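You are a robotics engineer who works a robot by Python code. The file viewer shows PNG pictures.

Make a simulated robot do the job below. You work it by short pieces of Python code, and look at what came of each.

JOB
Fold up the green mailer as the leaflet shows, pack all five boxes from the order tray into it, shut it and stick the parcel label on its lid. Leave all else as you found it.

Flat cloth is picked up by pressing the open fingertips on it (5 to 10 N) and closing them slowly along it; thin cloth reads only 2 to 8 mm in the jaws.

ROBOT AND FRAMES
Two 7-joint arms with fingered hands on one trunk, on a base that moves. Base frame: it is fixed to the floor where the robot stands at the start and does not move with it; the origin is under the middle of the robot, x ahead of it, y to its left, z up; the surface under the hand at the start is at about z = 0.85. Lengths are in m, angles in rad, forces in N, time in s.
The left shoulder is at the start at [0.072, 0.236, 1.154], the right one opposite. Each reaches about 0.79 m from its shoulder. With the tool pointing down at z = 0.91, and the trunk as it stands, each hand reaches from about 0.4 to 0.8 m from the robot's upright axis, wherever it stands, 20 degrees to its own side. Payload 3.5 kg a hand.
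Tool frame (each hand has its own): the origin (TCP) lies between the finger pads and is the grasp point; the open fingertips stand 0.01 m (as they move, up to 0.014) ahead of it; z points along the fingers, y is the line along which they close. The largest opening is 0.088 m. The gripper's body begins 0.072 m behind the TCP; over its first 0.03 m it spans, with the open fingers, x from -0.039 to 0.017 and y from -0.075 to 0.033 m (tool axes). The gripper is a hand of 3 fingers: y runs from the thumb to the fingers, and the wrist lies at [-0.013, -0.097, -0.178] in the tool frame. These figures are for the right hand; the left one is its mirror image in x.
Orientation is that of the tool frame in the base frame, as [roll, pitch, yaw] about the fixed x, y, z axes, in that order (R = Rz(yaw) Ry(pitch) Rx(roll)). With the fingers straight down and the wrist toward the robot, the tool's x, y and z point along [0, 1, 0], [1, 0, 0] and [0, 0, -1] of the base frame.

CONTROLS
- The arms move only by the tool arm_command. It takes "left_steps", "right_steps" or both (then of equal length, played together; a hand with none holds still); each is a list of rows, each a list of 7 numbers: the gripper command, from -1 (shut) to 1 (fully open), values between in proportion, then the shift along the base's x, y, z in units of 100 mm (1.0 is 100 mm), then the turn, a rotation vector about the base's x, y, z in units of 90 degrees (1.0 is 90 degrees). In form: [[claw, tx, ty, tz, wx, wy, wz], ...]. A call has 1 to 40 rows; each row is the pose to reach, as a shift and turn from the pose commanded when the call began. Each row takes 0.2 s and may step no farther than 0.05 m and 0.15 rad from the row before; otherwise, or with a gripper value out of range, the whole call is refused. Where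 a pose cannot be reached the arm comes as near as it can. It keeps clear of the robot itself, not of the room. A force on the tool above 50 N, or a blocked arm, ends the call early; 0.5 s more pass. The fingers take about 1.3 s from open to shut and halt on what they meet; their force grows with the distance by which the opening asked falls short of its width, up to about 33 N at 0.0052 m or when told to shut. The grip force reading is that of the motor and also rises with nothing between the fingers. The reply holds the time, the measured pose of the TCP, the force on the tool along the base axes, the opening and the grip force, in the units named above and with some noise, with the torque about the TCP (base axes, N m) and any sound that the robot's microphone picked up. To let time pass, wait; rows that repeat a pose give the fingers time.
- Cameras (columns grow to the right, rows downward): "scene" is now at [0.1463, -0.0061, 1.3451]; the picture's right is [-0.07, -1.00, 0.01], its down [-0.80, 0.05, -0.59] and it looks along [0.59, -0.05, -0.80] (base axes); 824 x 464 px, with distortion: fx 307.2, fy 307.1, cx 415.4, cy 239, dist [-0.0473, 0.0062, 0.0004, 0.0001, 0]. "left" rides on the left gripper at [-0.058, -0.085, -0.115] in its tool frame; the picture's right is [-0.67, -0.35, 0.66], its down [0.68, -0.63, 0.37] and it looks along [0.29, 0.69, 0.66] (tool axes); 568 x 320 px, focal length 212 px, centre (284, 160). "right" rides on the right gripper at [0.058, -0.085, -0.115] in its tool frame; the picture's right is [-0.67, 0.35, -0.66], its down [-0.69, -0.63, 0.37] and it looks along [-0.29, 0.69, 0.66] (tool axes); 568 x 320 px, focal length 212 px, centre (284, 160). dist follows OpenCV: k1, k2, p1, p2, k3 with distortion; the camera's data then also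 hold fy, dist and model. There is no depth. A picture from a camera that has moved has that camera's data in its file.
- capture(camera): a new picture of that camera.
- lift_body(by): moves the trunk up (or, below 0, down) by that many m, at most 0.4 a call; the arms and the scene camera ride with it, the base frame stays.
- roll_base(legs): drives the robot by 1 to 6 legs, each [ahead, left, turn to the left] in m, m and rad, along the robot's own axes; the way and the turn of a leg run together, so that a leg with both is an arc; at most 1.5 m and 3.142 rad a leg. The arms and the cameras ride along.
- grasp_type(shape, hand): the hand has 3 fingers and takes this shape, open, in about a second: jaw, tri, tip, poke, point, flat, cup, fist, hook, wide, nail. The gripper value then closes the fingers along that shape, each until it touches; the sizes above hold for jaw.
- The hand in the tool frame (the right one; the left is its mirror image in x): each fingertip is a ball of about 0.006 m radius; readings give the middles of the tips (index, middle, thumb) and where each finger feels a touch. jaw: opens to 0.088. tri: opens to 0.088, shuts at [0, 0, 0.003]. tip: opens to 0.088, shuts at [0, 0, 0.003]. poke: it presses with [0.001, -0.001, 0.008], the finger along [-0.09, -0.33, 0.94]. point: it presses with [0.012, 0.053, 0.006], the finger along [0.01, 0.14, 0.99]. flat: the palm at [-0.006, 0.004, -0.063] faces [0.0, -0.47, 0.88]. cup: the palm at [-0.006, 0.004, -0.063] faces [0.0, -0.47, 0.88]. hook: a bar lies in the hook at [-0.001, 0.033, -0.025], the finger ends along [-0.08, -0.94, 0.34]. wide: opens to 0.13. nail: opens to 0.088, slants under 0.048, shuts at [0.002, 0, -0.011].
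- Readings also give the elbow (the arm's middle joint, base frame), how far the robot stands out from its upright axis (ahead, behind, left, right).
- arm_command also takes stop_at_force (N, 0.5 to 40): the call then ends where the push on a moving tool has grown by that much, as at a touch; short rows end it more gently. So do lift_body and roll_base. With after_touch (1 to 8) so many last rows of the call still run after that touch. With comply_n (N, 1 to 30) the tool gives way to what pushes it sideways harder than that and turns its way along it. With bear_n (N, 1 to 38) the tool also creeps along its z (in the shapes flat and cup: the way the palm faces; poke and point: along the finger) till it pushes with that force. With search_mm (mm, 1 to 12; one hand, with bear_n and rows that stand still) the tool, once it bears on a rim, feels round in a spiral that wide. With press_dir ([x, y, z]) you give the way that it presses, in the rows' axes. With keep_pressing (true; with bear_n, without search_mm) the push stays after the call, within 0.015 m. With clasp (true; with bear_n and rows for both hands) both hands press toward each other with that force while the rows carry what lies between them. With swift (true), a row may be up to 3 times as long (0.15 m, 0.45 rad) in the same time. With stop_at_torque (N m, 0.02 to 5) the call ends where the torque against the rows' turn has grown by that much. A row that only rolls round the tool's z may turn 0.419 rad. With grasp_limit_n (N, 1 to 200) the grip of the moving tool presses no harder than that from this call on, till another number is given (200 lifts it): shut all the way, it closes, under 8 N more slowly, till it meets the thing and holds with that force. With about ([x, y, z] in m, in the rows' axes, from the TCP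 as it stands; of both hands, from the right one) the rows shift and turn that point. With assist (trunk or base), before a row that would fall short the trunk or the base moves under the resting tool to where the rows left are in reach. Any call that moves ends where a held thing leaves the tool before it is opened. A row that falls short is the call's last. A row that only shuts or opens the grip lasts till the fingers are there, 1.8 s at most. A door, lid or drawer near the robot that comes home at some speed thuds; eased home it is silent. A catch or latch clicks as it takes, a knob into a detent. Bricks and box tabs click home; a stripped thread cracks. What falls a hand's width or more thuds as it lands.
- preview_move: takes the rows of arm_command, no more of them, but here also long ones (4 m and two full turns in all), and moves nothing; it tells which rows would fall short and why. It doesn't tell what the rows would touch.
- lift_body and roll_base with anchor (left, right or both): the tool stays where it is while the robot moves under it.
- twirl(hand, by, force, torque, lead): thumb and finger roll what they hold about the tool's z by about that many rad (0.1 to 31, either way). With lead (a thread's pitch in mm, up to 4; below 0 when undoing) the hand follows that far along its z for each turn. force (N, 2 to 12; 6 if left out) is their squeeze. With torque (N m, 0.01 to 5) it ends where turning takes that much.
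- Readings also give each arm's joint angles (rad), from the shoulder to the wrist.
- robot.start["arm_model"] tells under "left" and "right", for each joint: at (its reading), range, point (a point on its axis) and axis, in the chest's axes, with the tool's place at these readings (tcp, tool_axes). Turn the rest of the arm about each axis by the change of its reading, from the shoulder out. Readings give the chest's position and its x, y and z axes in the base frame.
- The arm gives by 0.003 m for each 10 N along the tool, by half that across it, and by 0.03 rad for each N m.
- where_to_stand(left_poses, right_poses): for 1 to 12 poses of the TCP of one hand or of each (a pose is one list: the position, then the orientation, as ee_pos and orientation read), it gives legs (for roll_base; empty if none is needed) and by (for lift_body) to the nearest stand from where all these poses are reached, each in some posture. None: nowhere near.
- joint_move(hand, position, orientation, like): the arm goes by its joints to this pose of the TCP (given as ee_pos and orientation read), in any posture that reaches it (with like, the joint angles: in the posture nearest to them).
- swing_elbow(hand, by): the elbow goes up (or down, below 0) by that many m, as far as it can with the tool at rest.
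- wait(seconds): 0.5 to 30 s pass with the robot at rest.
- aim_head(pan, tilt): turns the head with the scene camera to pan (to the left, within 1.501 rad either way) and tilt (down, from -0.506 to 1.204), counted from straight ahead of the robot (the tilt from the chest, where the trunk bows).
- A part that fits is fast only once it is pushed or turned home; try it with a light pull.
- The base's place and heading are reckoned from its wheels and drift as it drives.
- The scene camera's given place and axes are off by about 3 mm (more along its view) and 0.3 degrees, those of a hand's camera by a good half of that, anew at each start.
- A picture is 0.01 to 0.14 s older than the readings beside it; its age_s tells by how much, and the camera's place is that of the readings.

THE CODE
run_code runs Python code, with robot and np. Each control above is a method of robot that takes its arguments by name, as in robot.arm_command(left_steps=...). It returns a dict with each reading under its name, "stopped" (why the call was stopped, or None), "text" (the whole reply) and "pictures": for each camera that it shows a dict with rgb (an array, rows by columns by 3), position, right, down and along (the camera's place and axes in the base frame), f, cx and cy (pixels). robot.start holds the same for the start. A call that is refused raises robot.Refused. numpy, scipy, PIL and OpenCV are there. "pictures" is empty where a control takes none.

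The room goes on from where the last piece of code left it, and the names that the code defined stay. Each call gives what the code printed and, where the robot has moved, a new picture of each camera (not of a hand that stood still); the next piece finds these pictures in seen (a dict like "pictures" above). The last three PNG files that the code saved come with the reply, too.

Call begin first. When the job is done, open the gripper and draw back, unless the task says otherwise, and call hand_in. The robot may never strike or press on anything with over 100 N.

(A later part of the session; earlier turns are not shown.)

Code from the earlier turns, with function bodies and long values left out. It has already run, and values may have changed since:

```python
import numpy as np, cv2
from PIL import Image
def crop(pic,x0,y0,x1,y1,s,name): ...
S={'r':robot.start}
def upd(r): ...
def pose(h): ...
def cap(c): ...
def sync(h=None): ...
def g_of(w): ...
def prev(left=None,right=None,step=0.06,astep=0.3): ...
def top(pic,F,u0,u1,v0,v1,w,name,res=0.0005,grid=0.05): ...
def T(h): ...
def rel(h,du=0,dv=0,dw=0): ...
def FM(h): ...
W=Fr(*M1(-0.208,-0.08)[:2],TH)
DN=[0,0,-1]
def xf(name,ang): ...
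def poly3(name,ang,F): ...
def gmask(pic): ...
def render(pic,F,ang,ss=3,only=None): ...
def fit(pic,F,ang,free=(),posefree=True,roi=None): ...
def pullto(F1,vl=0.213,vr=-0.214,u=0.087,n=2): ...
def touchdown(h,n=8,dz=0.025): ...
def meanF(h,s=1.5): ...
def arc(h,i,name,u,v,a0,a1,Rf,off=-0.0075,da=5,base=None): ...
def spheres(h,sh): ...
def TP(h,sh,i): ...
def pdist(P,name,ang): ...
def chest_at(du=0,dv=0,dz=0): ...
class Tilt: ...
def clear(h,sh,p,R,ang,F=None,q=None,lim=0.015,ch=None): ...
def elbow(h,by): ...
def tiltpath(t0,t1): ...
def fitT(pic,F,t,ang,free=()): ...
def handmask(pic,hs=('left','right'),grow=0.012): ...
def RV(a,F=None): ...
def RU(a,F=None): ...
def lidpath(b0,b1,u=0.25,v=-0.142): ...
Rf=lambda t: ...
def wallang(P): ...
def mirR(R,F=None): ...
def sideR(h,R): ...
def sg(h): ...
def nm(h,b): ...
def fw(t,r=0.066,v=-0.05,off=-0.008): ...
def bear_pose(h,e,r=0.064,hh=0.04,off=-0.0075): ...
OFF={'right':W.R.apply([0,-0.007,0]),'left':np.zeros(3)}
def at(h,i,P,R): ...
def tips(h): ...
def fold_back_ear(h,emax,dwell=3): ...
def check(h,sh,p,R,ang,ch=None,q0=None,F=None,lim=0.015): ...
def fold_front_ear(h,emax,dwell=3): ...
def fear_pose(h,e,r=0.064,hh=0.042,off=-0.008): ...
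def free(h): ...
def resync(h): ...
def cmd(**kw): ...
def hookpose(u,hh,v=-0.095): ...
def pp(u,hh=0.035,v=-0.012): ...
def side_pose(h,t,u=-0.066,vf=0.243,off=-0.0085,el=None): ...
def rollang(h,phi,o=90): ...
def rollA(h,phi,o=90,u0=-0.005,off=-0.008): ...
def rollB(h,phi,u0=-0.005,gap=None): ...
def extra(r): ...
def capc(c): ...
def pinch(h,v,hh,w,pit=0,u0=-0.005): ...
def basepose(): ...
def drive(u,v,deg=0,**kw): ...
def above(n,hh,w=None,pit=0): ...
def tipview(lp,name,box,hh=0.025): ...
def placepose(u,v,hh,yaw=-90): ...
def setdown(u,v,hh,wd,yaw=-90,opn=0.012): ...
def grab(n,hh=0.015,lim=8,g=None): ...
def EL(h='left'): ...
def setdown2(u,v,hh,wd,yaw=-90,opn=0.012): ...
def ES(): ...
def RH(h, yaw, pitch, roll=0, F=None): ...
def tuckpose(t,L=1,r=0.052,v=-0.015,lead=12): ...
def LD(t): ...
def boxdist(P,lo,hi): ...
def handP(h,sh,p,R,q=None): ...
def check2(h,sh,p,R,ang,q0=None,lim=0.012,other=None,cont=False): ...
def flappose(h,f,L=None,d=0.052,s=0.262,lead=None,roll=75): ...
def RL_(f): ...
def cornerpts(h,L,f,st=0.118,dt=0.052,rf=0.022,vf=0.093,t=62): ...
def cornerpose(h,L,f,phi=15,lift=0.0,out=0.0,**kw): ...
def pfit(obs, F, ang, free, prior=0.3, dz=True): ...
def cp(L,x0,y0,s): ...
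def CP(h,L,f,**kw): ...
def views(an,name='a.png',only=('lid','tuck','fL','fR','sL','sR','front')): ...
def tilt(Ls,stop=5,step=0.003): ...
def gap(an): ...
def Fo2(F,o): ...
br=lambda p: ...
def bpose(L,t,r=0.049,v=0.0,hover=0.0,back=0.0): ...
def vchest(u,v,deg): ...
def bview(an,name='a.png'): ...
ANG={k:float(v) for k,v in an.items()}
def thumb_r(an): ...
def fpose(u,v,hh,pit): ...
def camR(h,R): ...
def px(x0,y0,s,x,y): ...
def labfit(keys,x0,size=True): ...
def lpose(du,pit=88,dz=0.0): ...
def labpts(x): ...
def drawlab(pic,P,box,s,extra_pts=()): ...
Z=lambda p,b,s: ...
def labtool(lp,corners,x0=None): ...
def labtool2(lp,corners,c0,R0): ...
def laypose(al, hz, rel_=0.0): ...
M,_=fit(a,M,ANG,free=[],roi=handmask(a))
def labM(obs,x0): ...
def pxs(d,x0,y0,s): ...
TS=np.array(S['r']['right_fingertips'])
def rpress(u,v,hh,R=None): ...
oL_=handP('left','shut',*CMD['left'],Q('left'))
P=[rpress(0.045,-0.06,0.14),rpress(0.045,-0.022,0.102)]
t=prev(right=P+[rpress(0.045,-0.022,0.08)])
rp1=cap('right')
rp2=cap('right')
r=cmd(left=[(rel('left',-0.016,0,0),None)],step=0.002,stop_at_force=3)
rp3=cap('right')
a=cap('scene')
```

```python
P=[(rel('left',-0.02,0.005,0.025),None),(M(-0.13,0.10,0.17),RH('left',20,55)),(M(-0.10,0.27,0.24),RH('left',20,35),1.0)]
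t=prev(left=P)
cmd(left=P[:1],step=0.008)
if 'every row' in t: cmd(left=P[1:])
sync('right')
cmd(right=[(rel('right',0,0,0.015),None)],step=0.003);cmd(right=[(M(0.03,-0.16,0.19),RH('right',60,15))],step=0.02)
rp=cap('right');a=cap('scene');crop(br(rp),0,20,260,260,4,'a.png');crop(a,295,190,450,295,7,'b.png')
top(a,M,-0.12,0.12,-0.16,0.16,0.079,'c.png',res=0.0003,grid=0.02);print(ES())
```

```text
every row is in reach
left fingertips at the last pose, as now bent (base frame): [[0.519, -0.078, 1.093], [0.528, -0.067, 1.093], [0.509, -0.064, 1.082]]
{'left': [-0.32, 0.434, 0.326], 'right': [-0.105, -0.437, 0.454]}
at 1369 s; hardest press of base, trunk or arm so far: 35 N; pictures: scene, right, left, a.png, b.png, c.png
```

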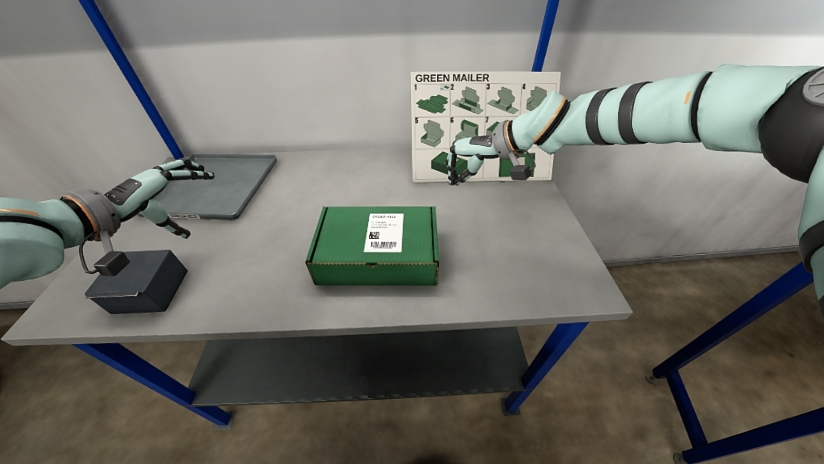

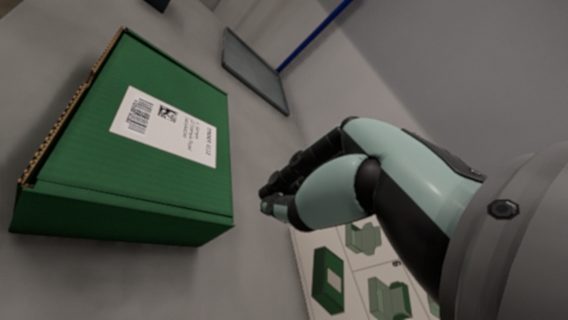

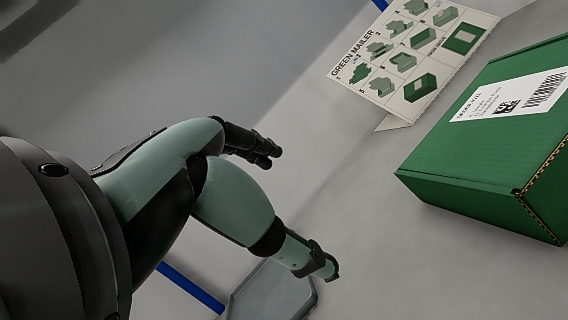

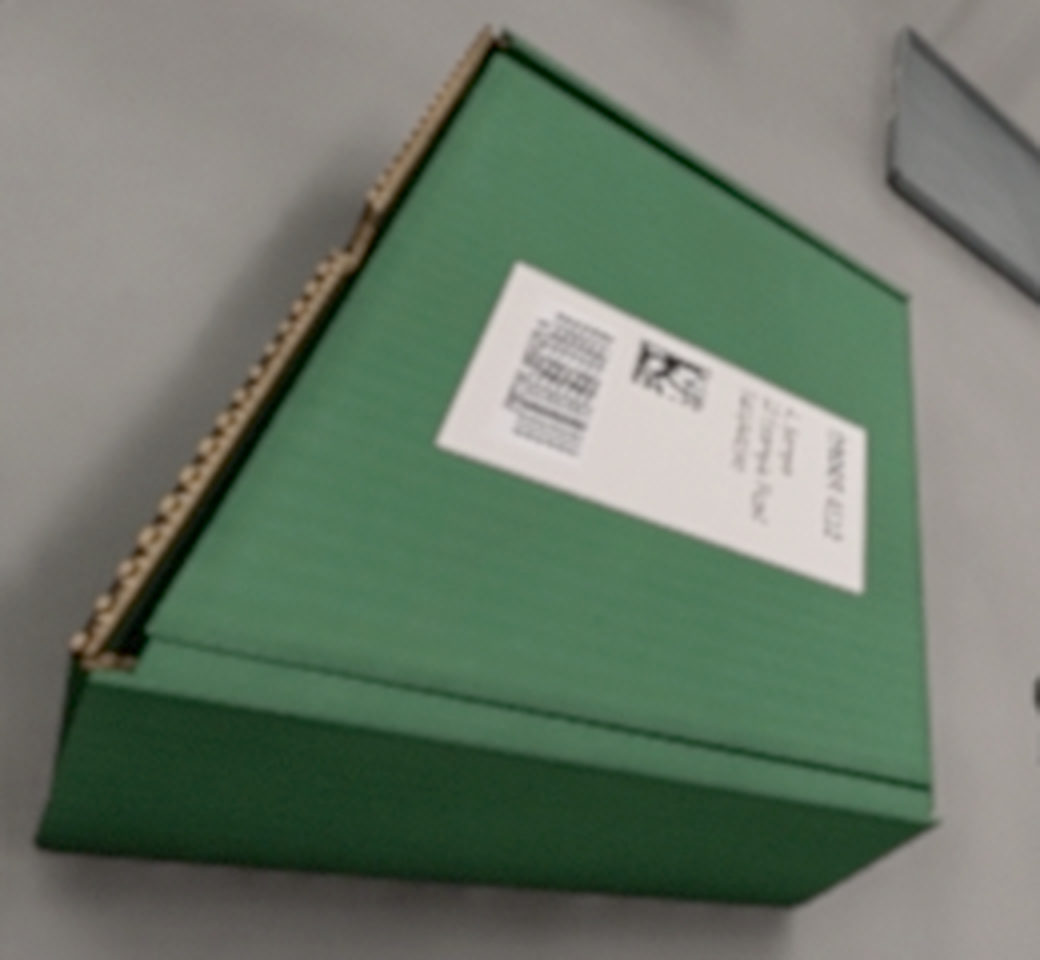

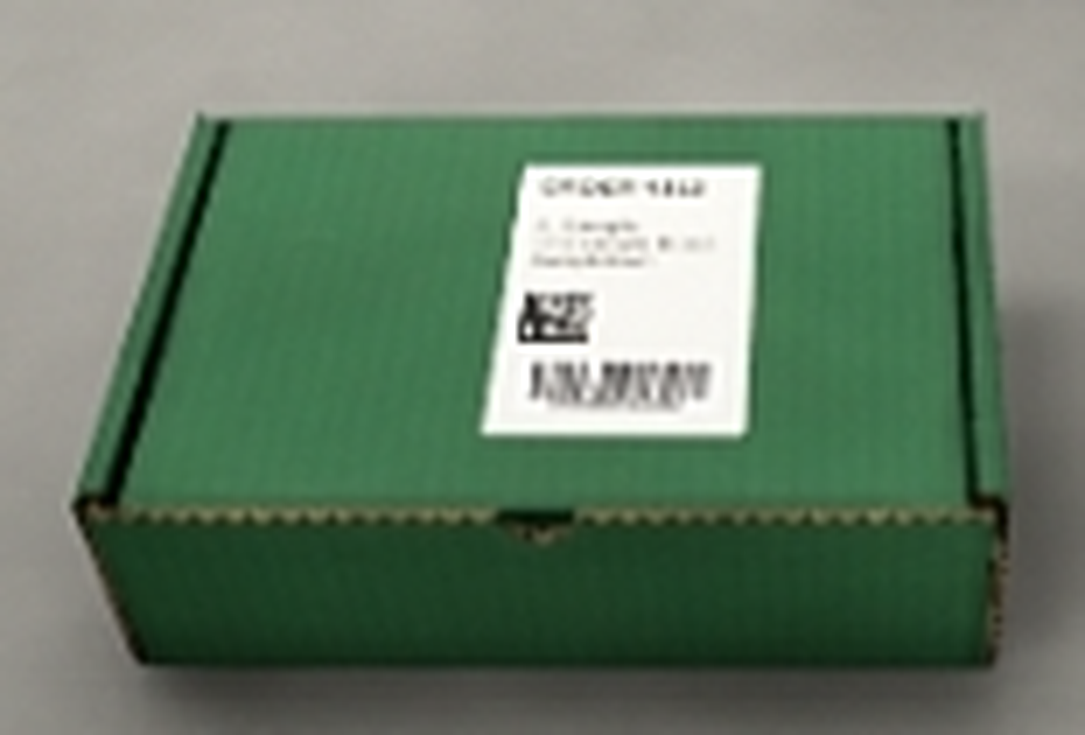

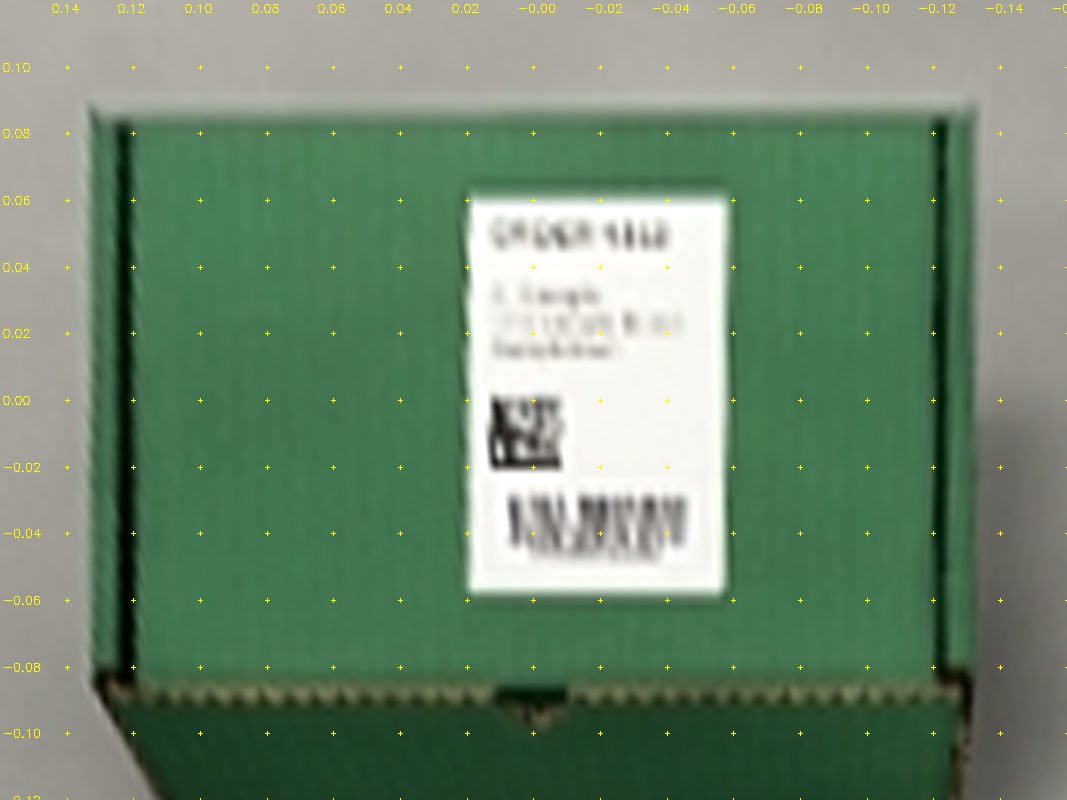

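```python
RRp=RH('right',45,12)
TSc=TS.mean(0)
def rp2(u,v,hh): 
    t=RRp.apply(TS);c=t.mean(0);c[2]=t[:,2].min();return (M(u,v,hh)-c-OFF['right'],RRp)
PTS=[(0.001,-0.019),(0.042,-0.019),(0.042,0.004),(0.001,0.004),(-0.04,0.004),(-0.04,-0.019),(-0.04,-0.042),(0.001,-0.042),(0.042,-0.042)]
t=prev(right=[rp2(u,v,0.083) for u,v in PTS])
assert 'every row' in t
for i,(u,v) in enumerate(PTS):
    hl=0.0815+(u-0.085)*0.025+0.0065
    cmd(right=[rp2(u,v,hl+0.008)],step=0.015)
    r=cmd(right=[rp2(u,v,hl-0.008)],step=0.0015,stop_at_force=3)
    r=cmd(right=[(None,None,None,10)],bear_n=10 if i==0 else 8,press_dir=DN)
    print((u,v),np.round(T('right')[:,2].min(),4),FM('right'),[x is not None for x in S['r'].get('right_touch',[])],[l for l in extra(S['r']) if 'touch' not in l and 'so far' not in l and 'mean' not in l])
    cmd(right=[(rel('right',0,0,0.012),None)],step=0.004)
cmd(right=[(M(0.03,-0.16,0.19),RH('right',60,15))],step=0.02)
a=cap('scene');top(a,M,-0.12,0.12,-0.16,0.16,0.079,'c.png',res=0.0003,grid=0.02);print(ES())
```

```text
every row is in reach
right fingertips at the last pose, as now bent (base frame): [[0.553, -0.393, 0.932], [0.558, -0.407, 0.931], [0.55, -0.401, 0.931]]
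(0.001, -0.019) 0.0848 [-0.8008 -1.0574  9.33  ] [False, False, True] []
(0.042, -0.019) 0.0881 [-1.0317 -0.8886  7.65  ] [False, False, True] []
(0.042, 0.004) 0.0875 [-0.7133 -0.6004  7.19  ] [False, False, True] []
(0.001, 0.004) 0.0874 [-0.9818 -1.9523  7.26  ] [False, False, True] []
(-0.04, 0.004) 0.0827 [-0.291  -0.3425  7.27  ] [False, False, True] []
(-0.04, -0.019) 0.0844 [-0.5498 -0.654   7.31  ] [False, False, True] []
(-0.04, -0.042) 0.0853 [-1.0171 -1.8061  7.17  ] [False, False, True] []
  resync right [-1.1  1.3 -4.9]
(0.001, -0.042) 0.0863 [-0.9292 -0.647   7.33  ] [False, False, True] []
(0.042, -0.042) 0.0879 [-0.505  -0.7972  7.21  ] [False, False, True] []
{'left': [-0.322, 0.434, 0.327], 'right': [-0.1, -0.424, 0.463]}
at 1434 s; hardest press of base, trunk or arm so far: 35 N; pictures: scene, c.png
```

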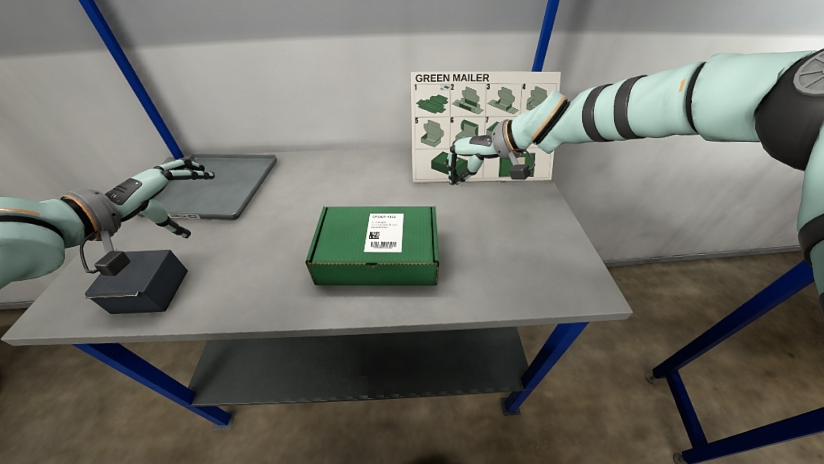

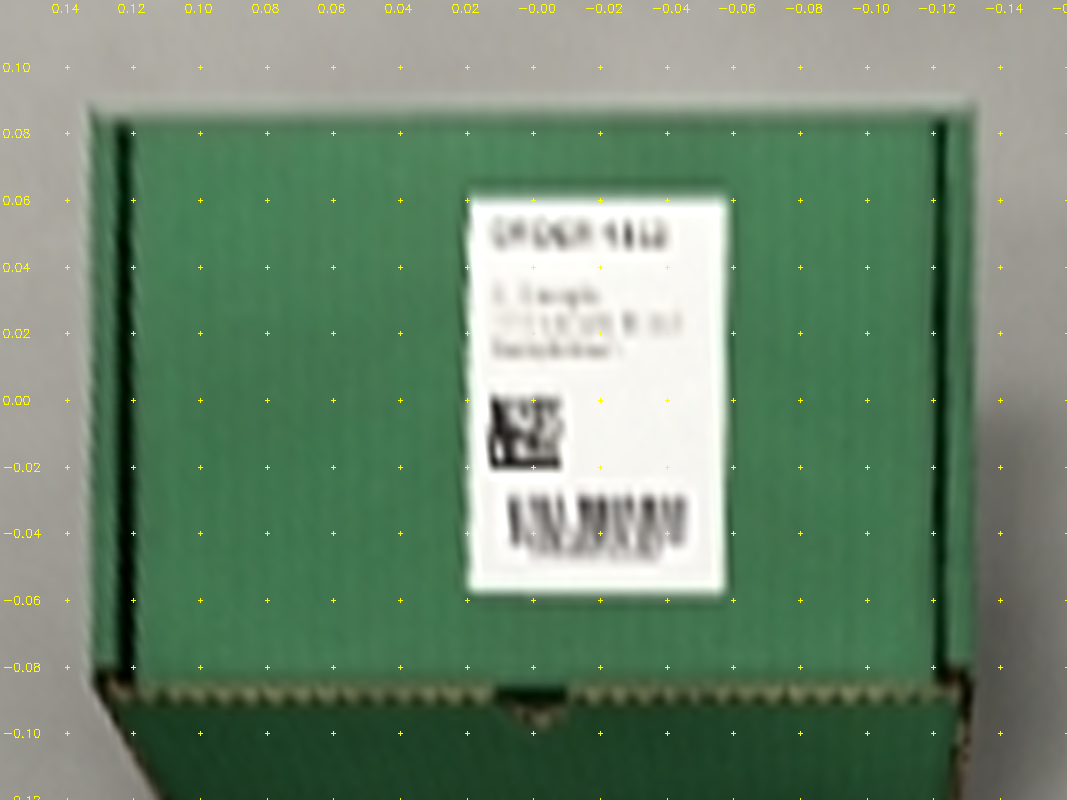

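```python
cmd(right=[rp2(0.0,-0.023,0.096)],step=0.015)
r=cmd(right=[rp2(0.0,-0.023,0.079)],step=0.0015,stop_at_force=2.5)
r=cmd(right=[(None,None,None,4)],bear_n=4,press_dir=DN);print(FM('right'),T('right')[2])
r0=cap('right')
r=cmd(right=[(rel('right',0,0.008,0),None)],step=0.001,bear_n=4,press_dir=DN);print(FM('right'),T('right')[2])
r1=cap('right')
cmd(right=[(rel('right',0,0,0.014),None)],step=0.004)
cmd(right=[(M(0.03,-0.16,0.19),RH('right',60,15))],step=0.02)
a=cap('scene');top(a,M,-0.12,0.12,-0.16,0.16,0.079,'c.png',res=0.0003,grid=0.02)
Image.fromarray(np.hstack([Z(p,(0,20,400,320),2) for p in(r0,r1)])).save('a.png')
```

```text
[-0.4552  0.1824  3.42  ] [-0.0019 -0.0225  0.0875]
[-0.2201 -1.6406  3.1   ] [-0.0017 -0.017   0.0886]
at 1449 s; hardest press of base, trunk or arm so far: 35 N; pictures: scene, c.png, a.png
```

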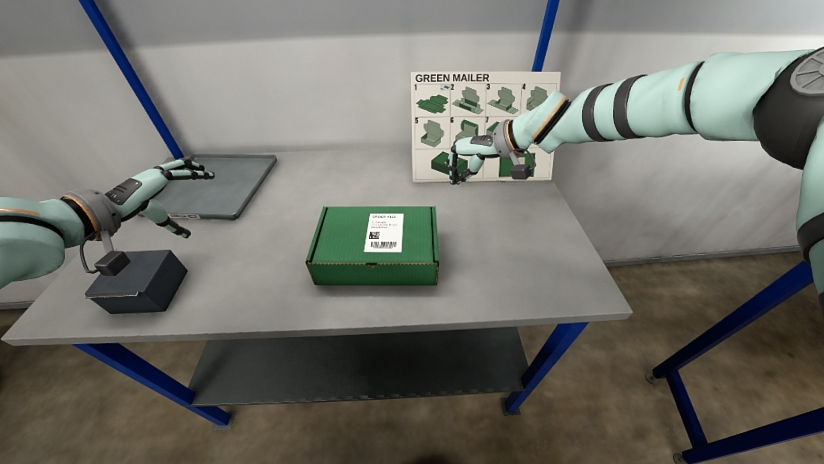

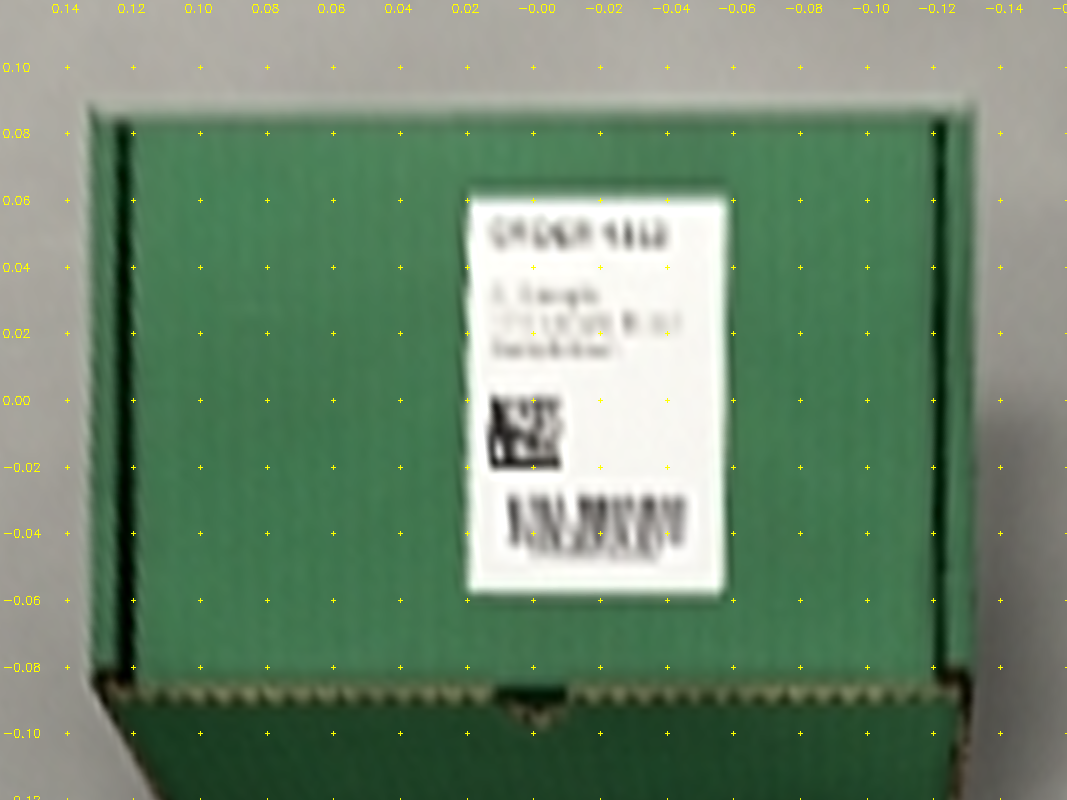

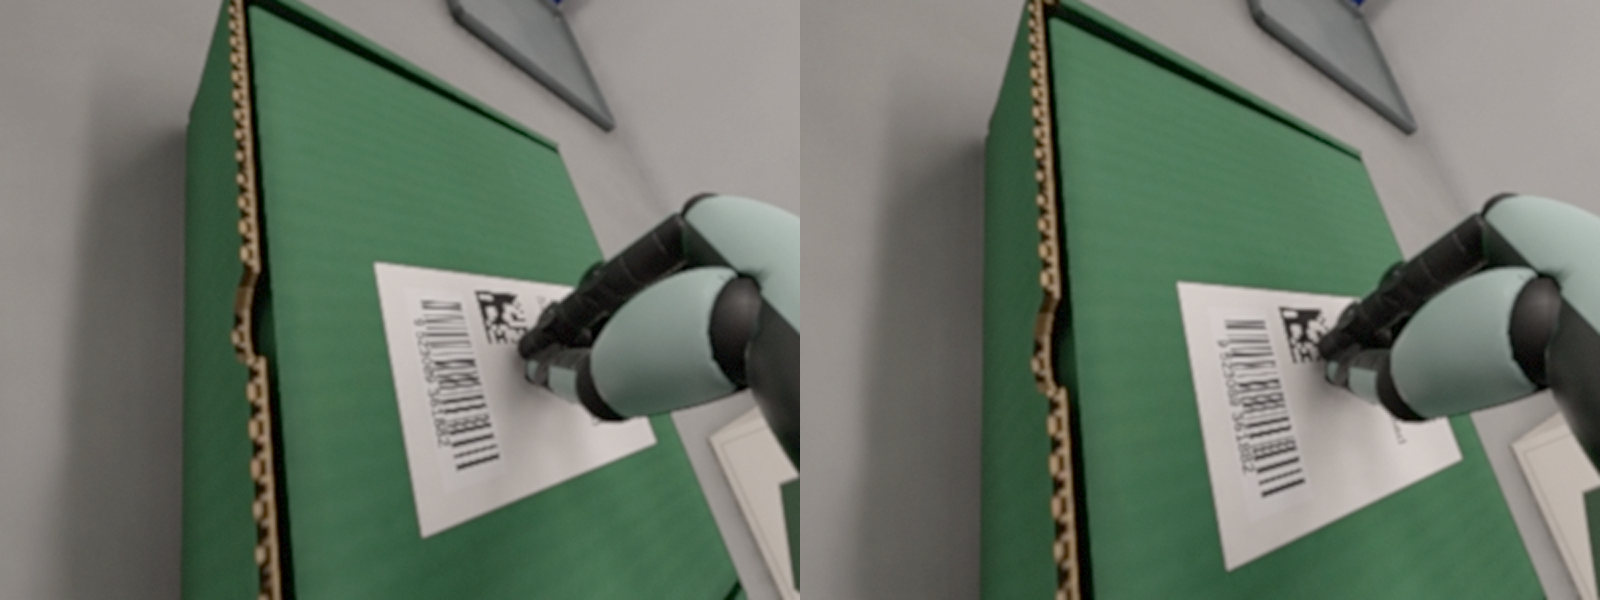

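```python
P=[(M(-0.02,-0.24,0.24),RH('right',45,25),1.0),(M(-0.12,-0.33,0.27),RH('right',25,30))]
t=prev(right=P)
if 'every row' in t: cmd(right=P)
drive(-0.56,0.05,-3)
r=upd(robot.wait(seconds=20))
a=cap('scene');s0=robot.start['pictures']['scene']
A=top(s0,W,-0.05,0.7,-0.65,0.72,0.0,None,res=0.0013,grid=0.1);B=top(a,W,-0.05,0.7,-0.65,0.72,0.0,None,res=0.0013,grid=0.1)
Image.fromarray(np.vstack([A,B])).save('a.png')
crop(a,370,150,520,260,7,'b.png')
print(W.inv(pose('left')[0]),W.inv(pose('right')[0]),S['r']['left_width'],S['r']['right_width'],extra(S['r']))
```

```text
every row is in reach
right fingertips at the last pose, as now bent (base frame): [[0.32, -0.627, 1.119], [0.322, -0.643, 1.118], [0.316, -0.635, 1.118]]
base [-0.5591  0.0463] -3.0 None ['hardest press of base, trunk or arm so far: 35 N', 'stops so far: 1']
[-0.0338  0.3756  0.2401] [-0.0903 -0.2212  0.2689] 0.0791 0.0815 ['left_mean force: [-0.05, -0.01, 0.01]', 'right_mean force: [-0.09, -0.01, -0.09]', 'hardest press of base, trunk or arm so far: 35 N', 'stops so far: 1']
at 1476 s; hardest press of base, trunk or arm so far: 35 N; pictures: scene, right, left, a.png, b.png
```

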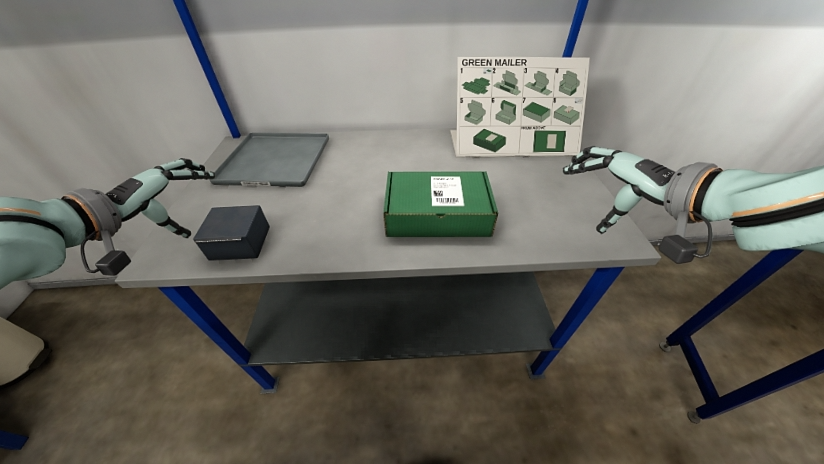

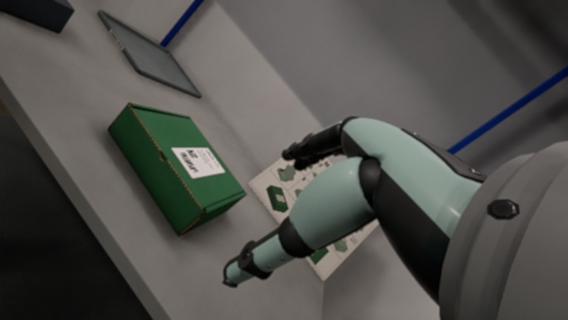

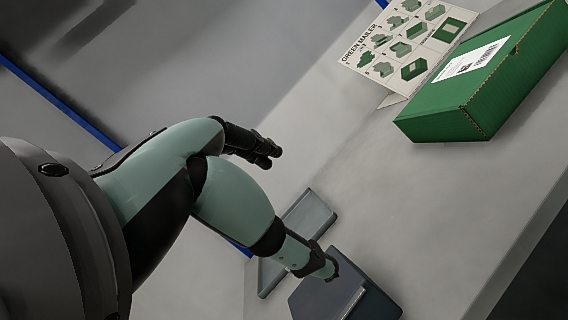

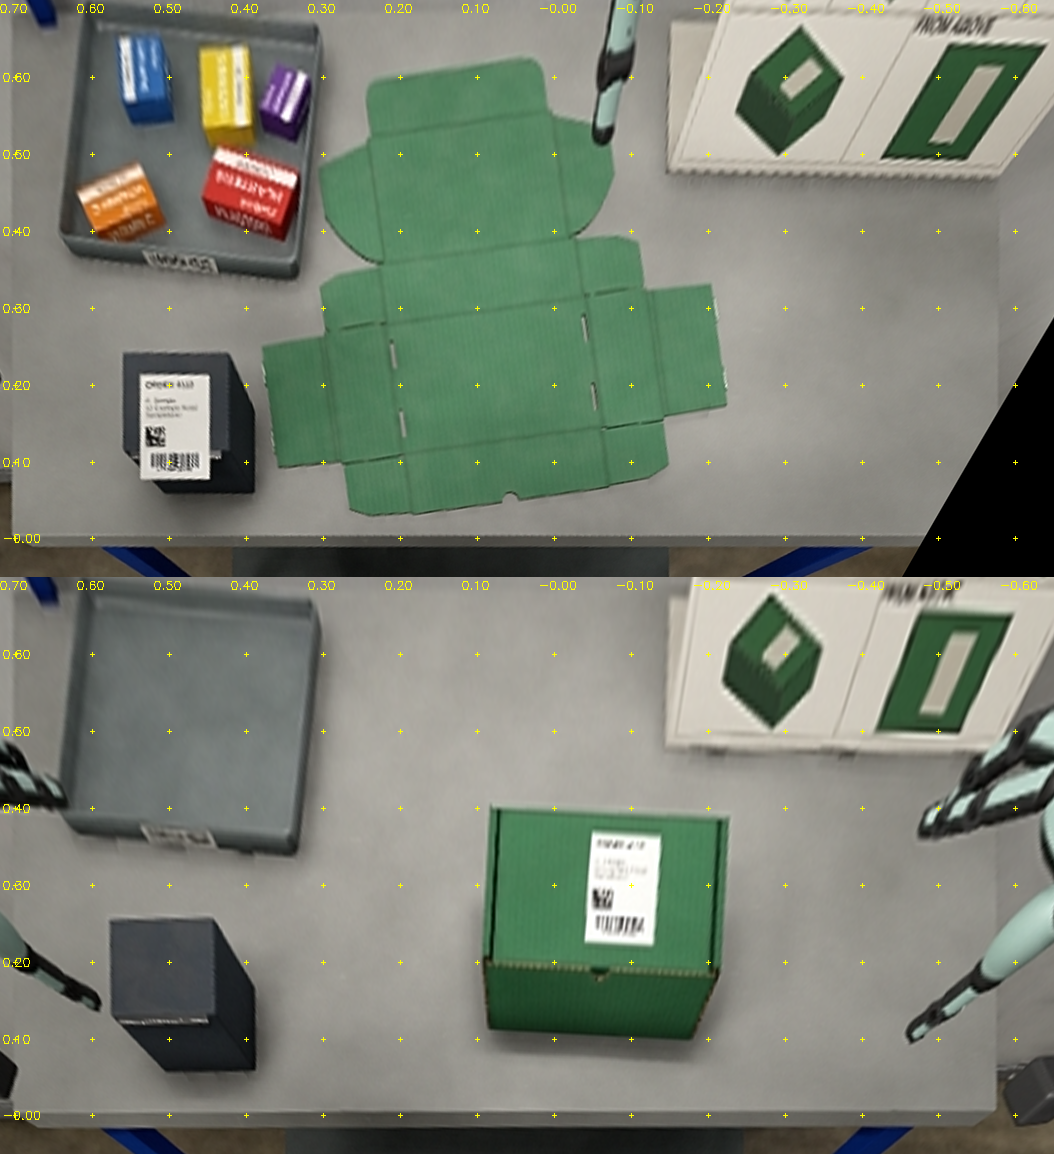

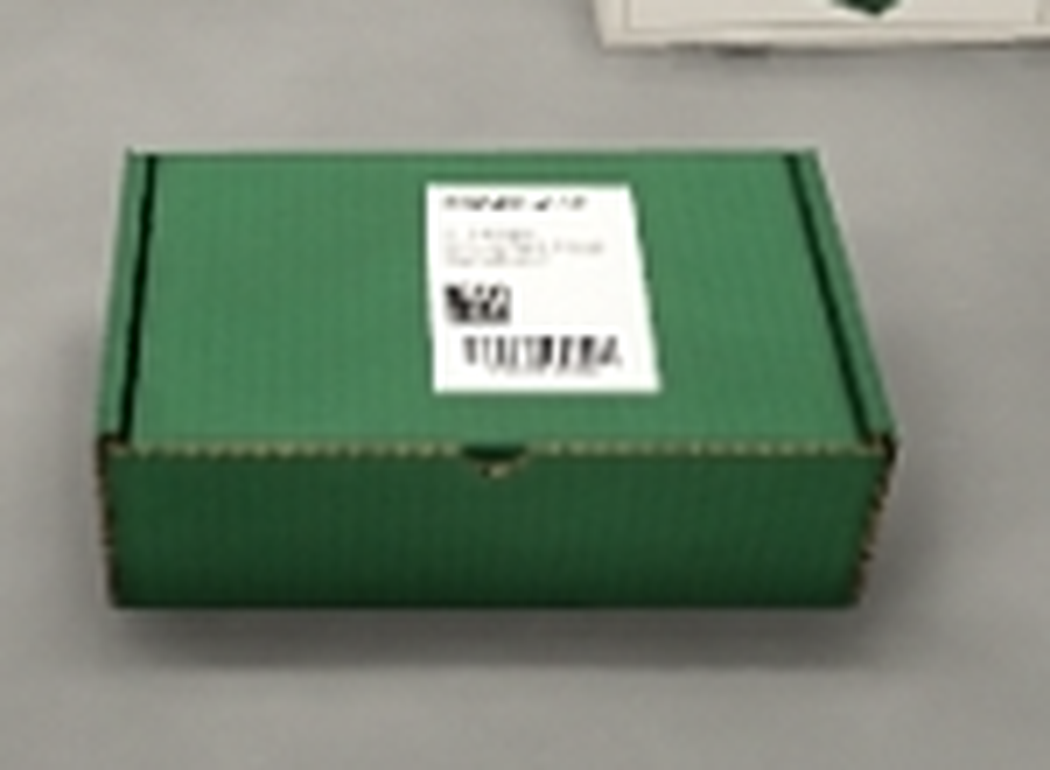

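Request:
hand_in()

```text
Handed in.
```

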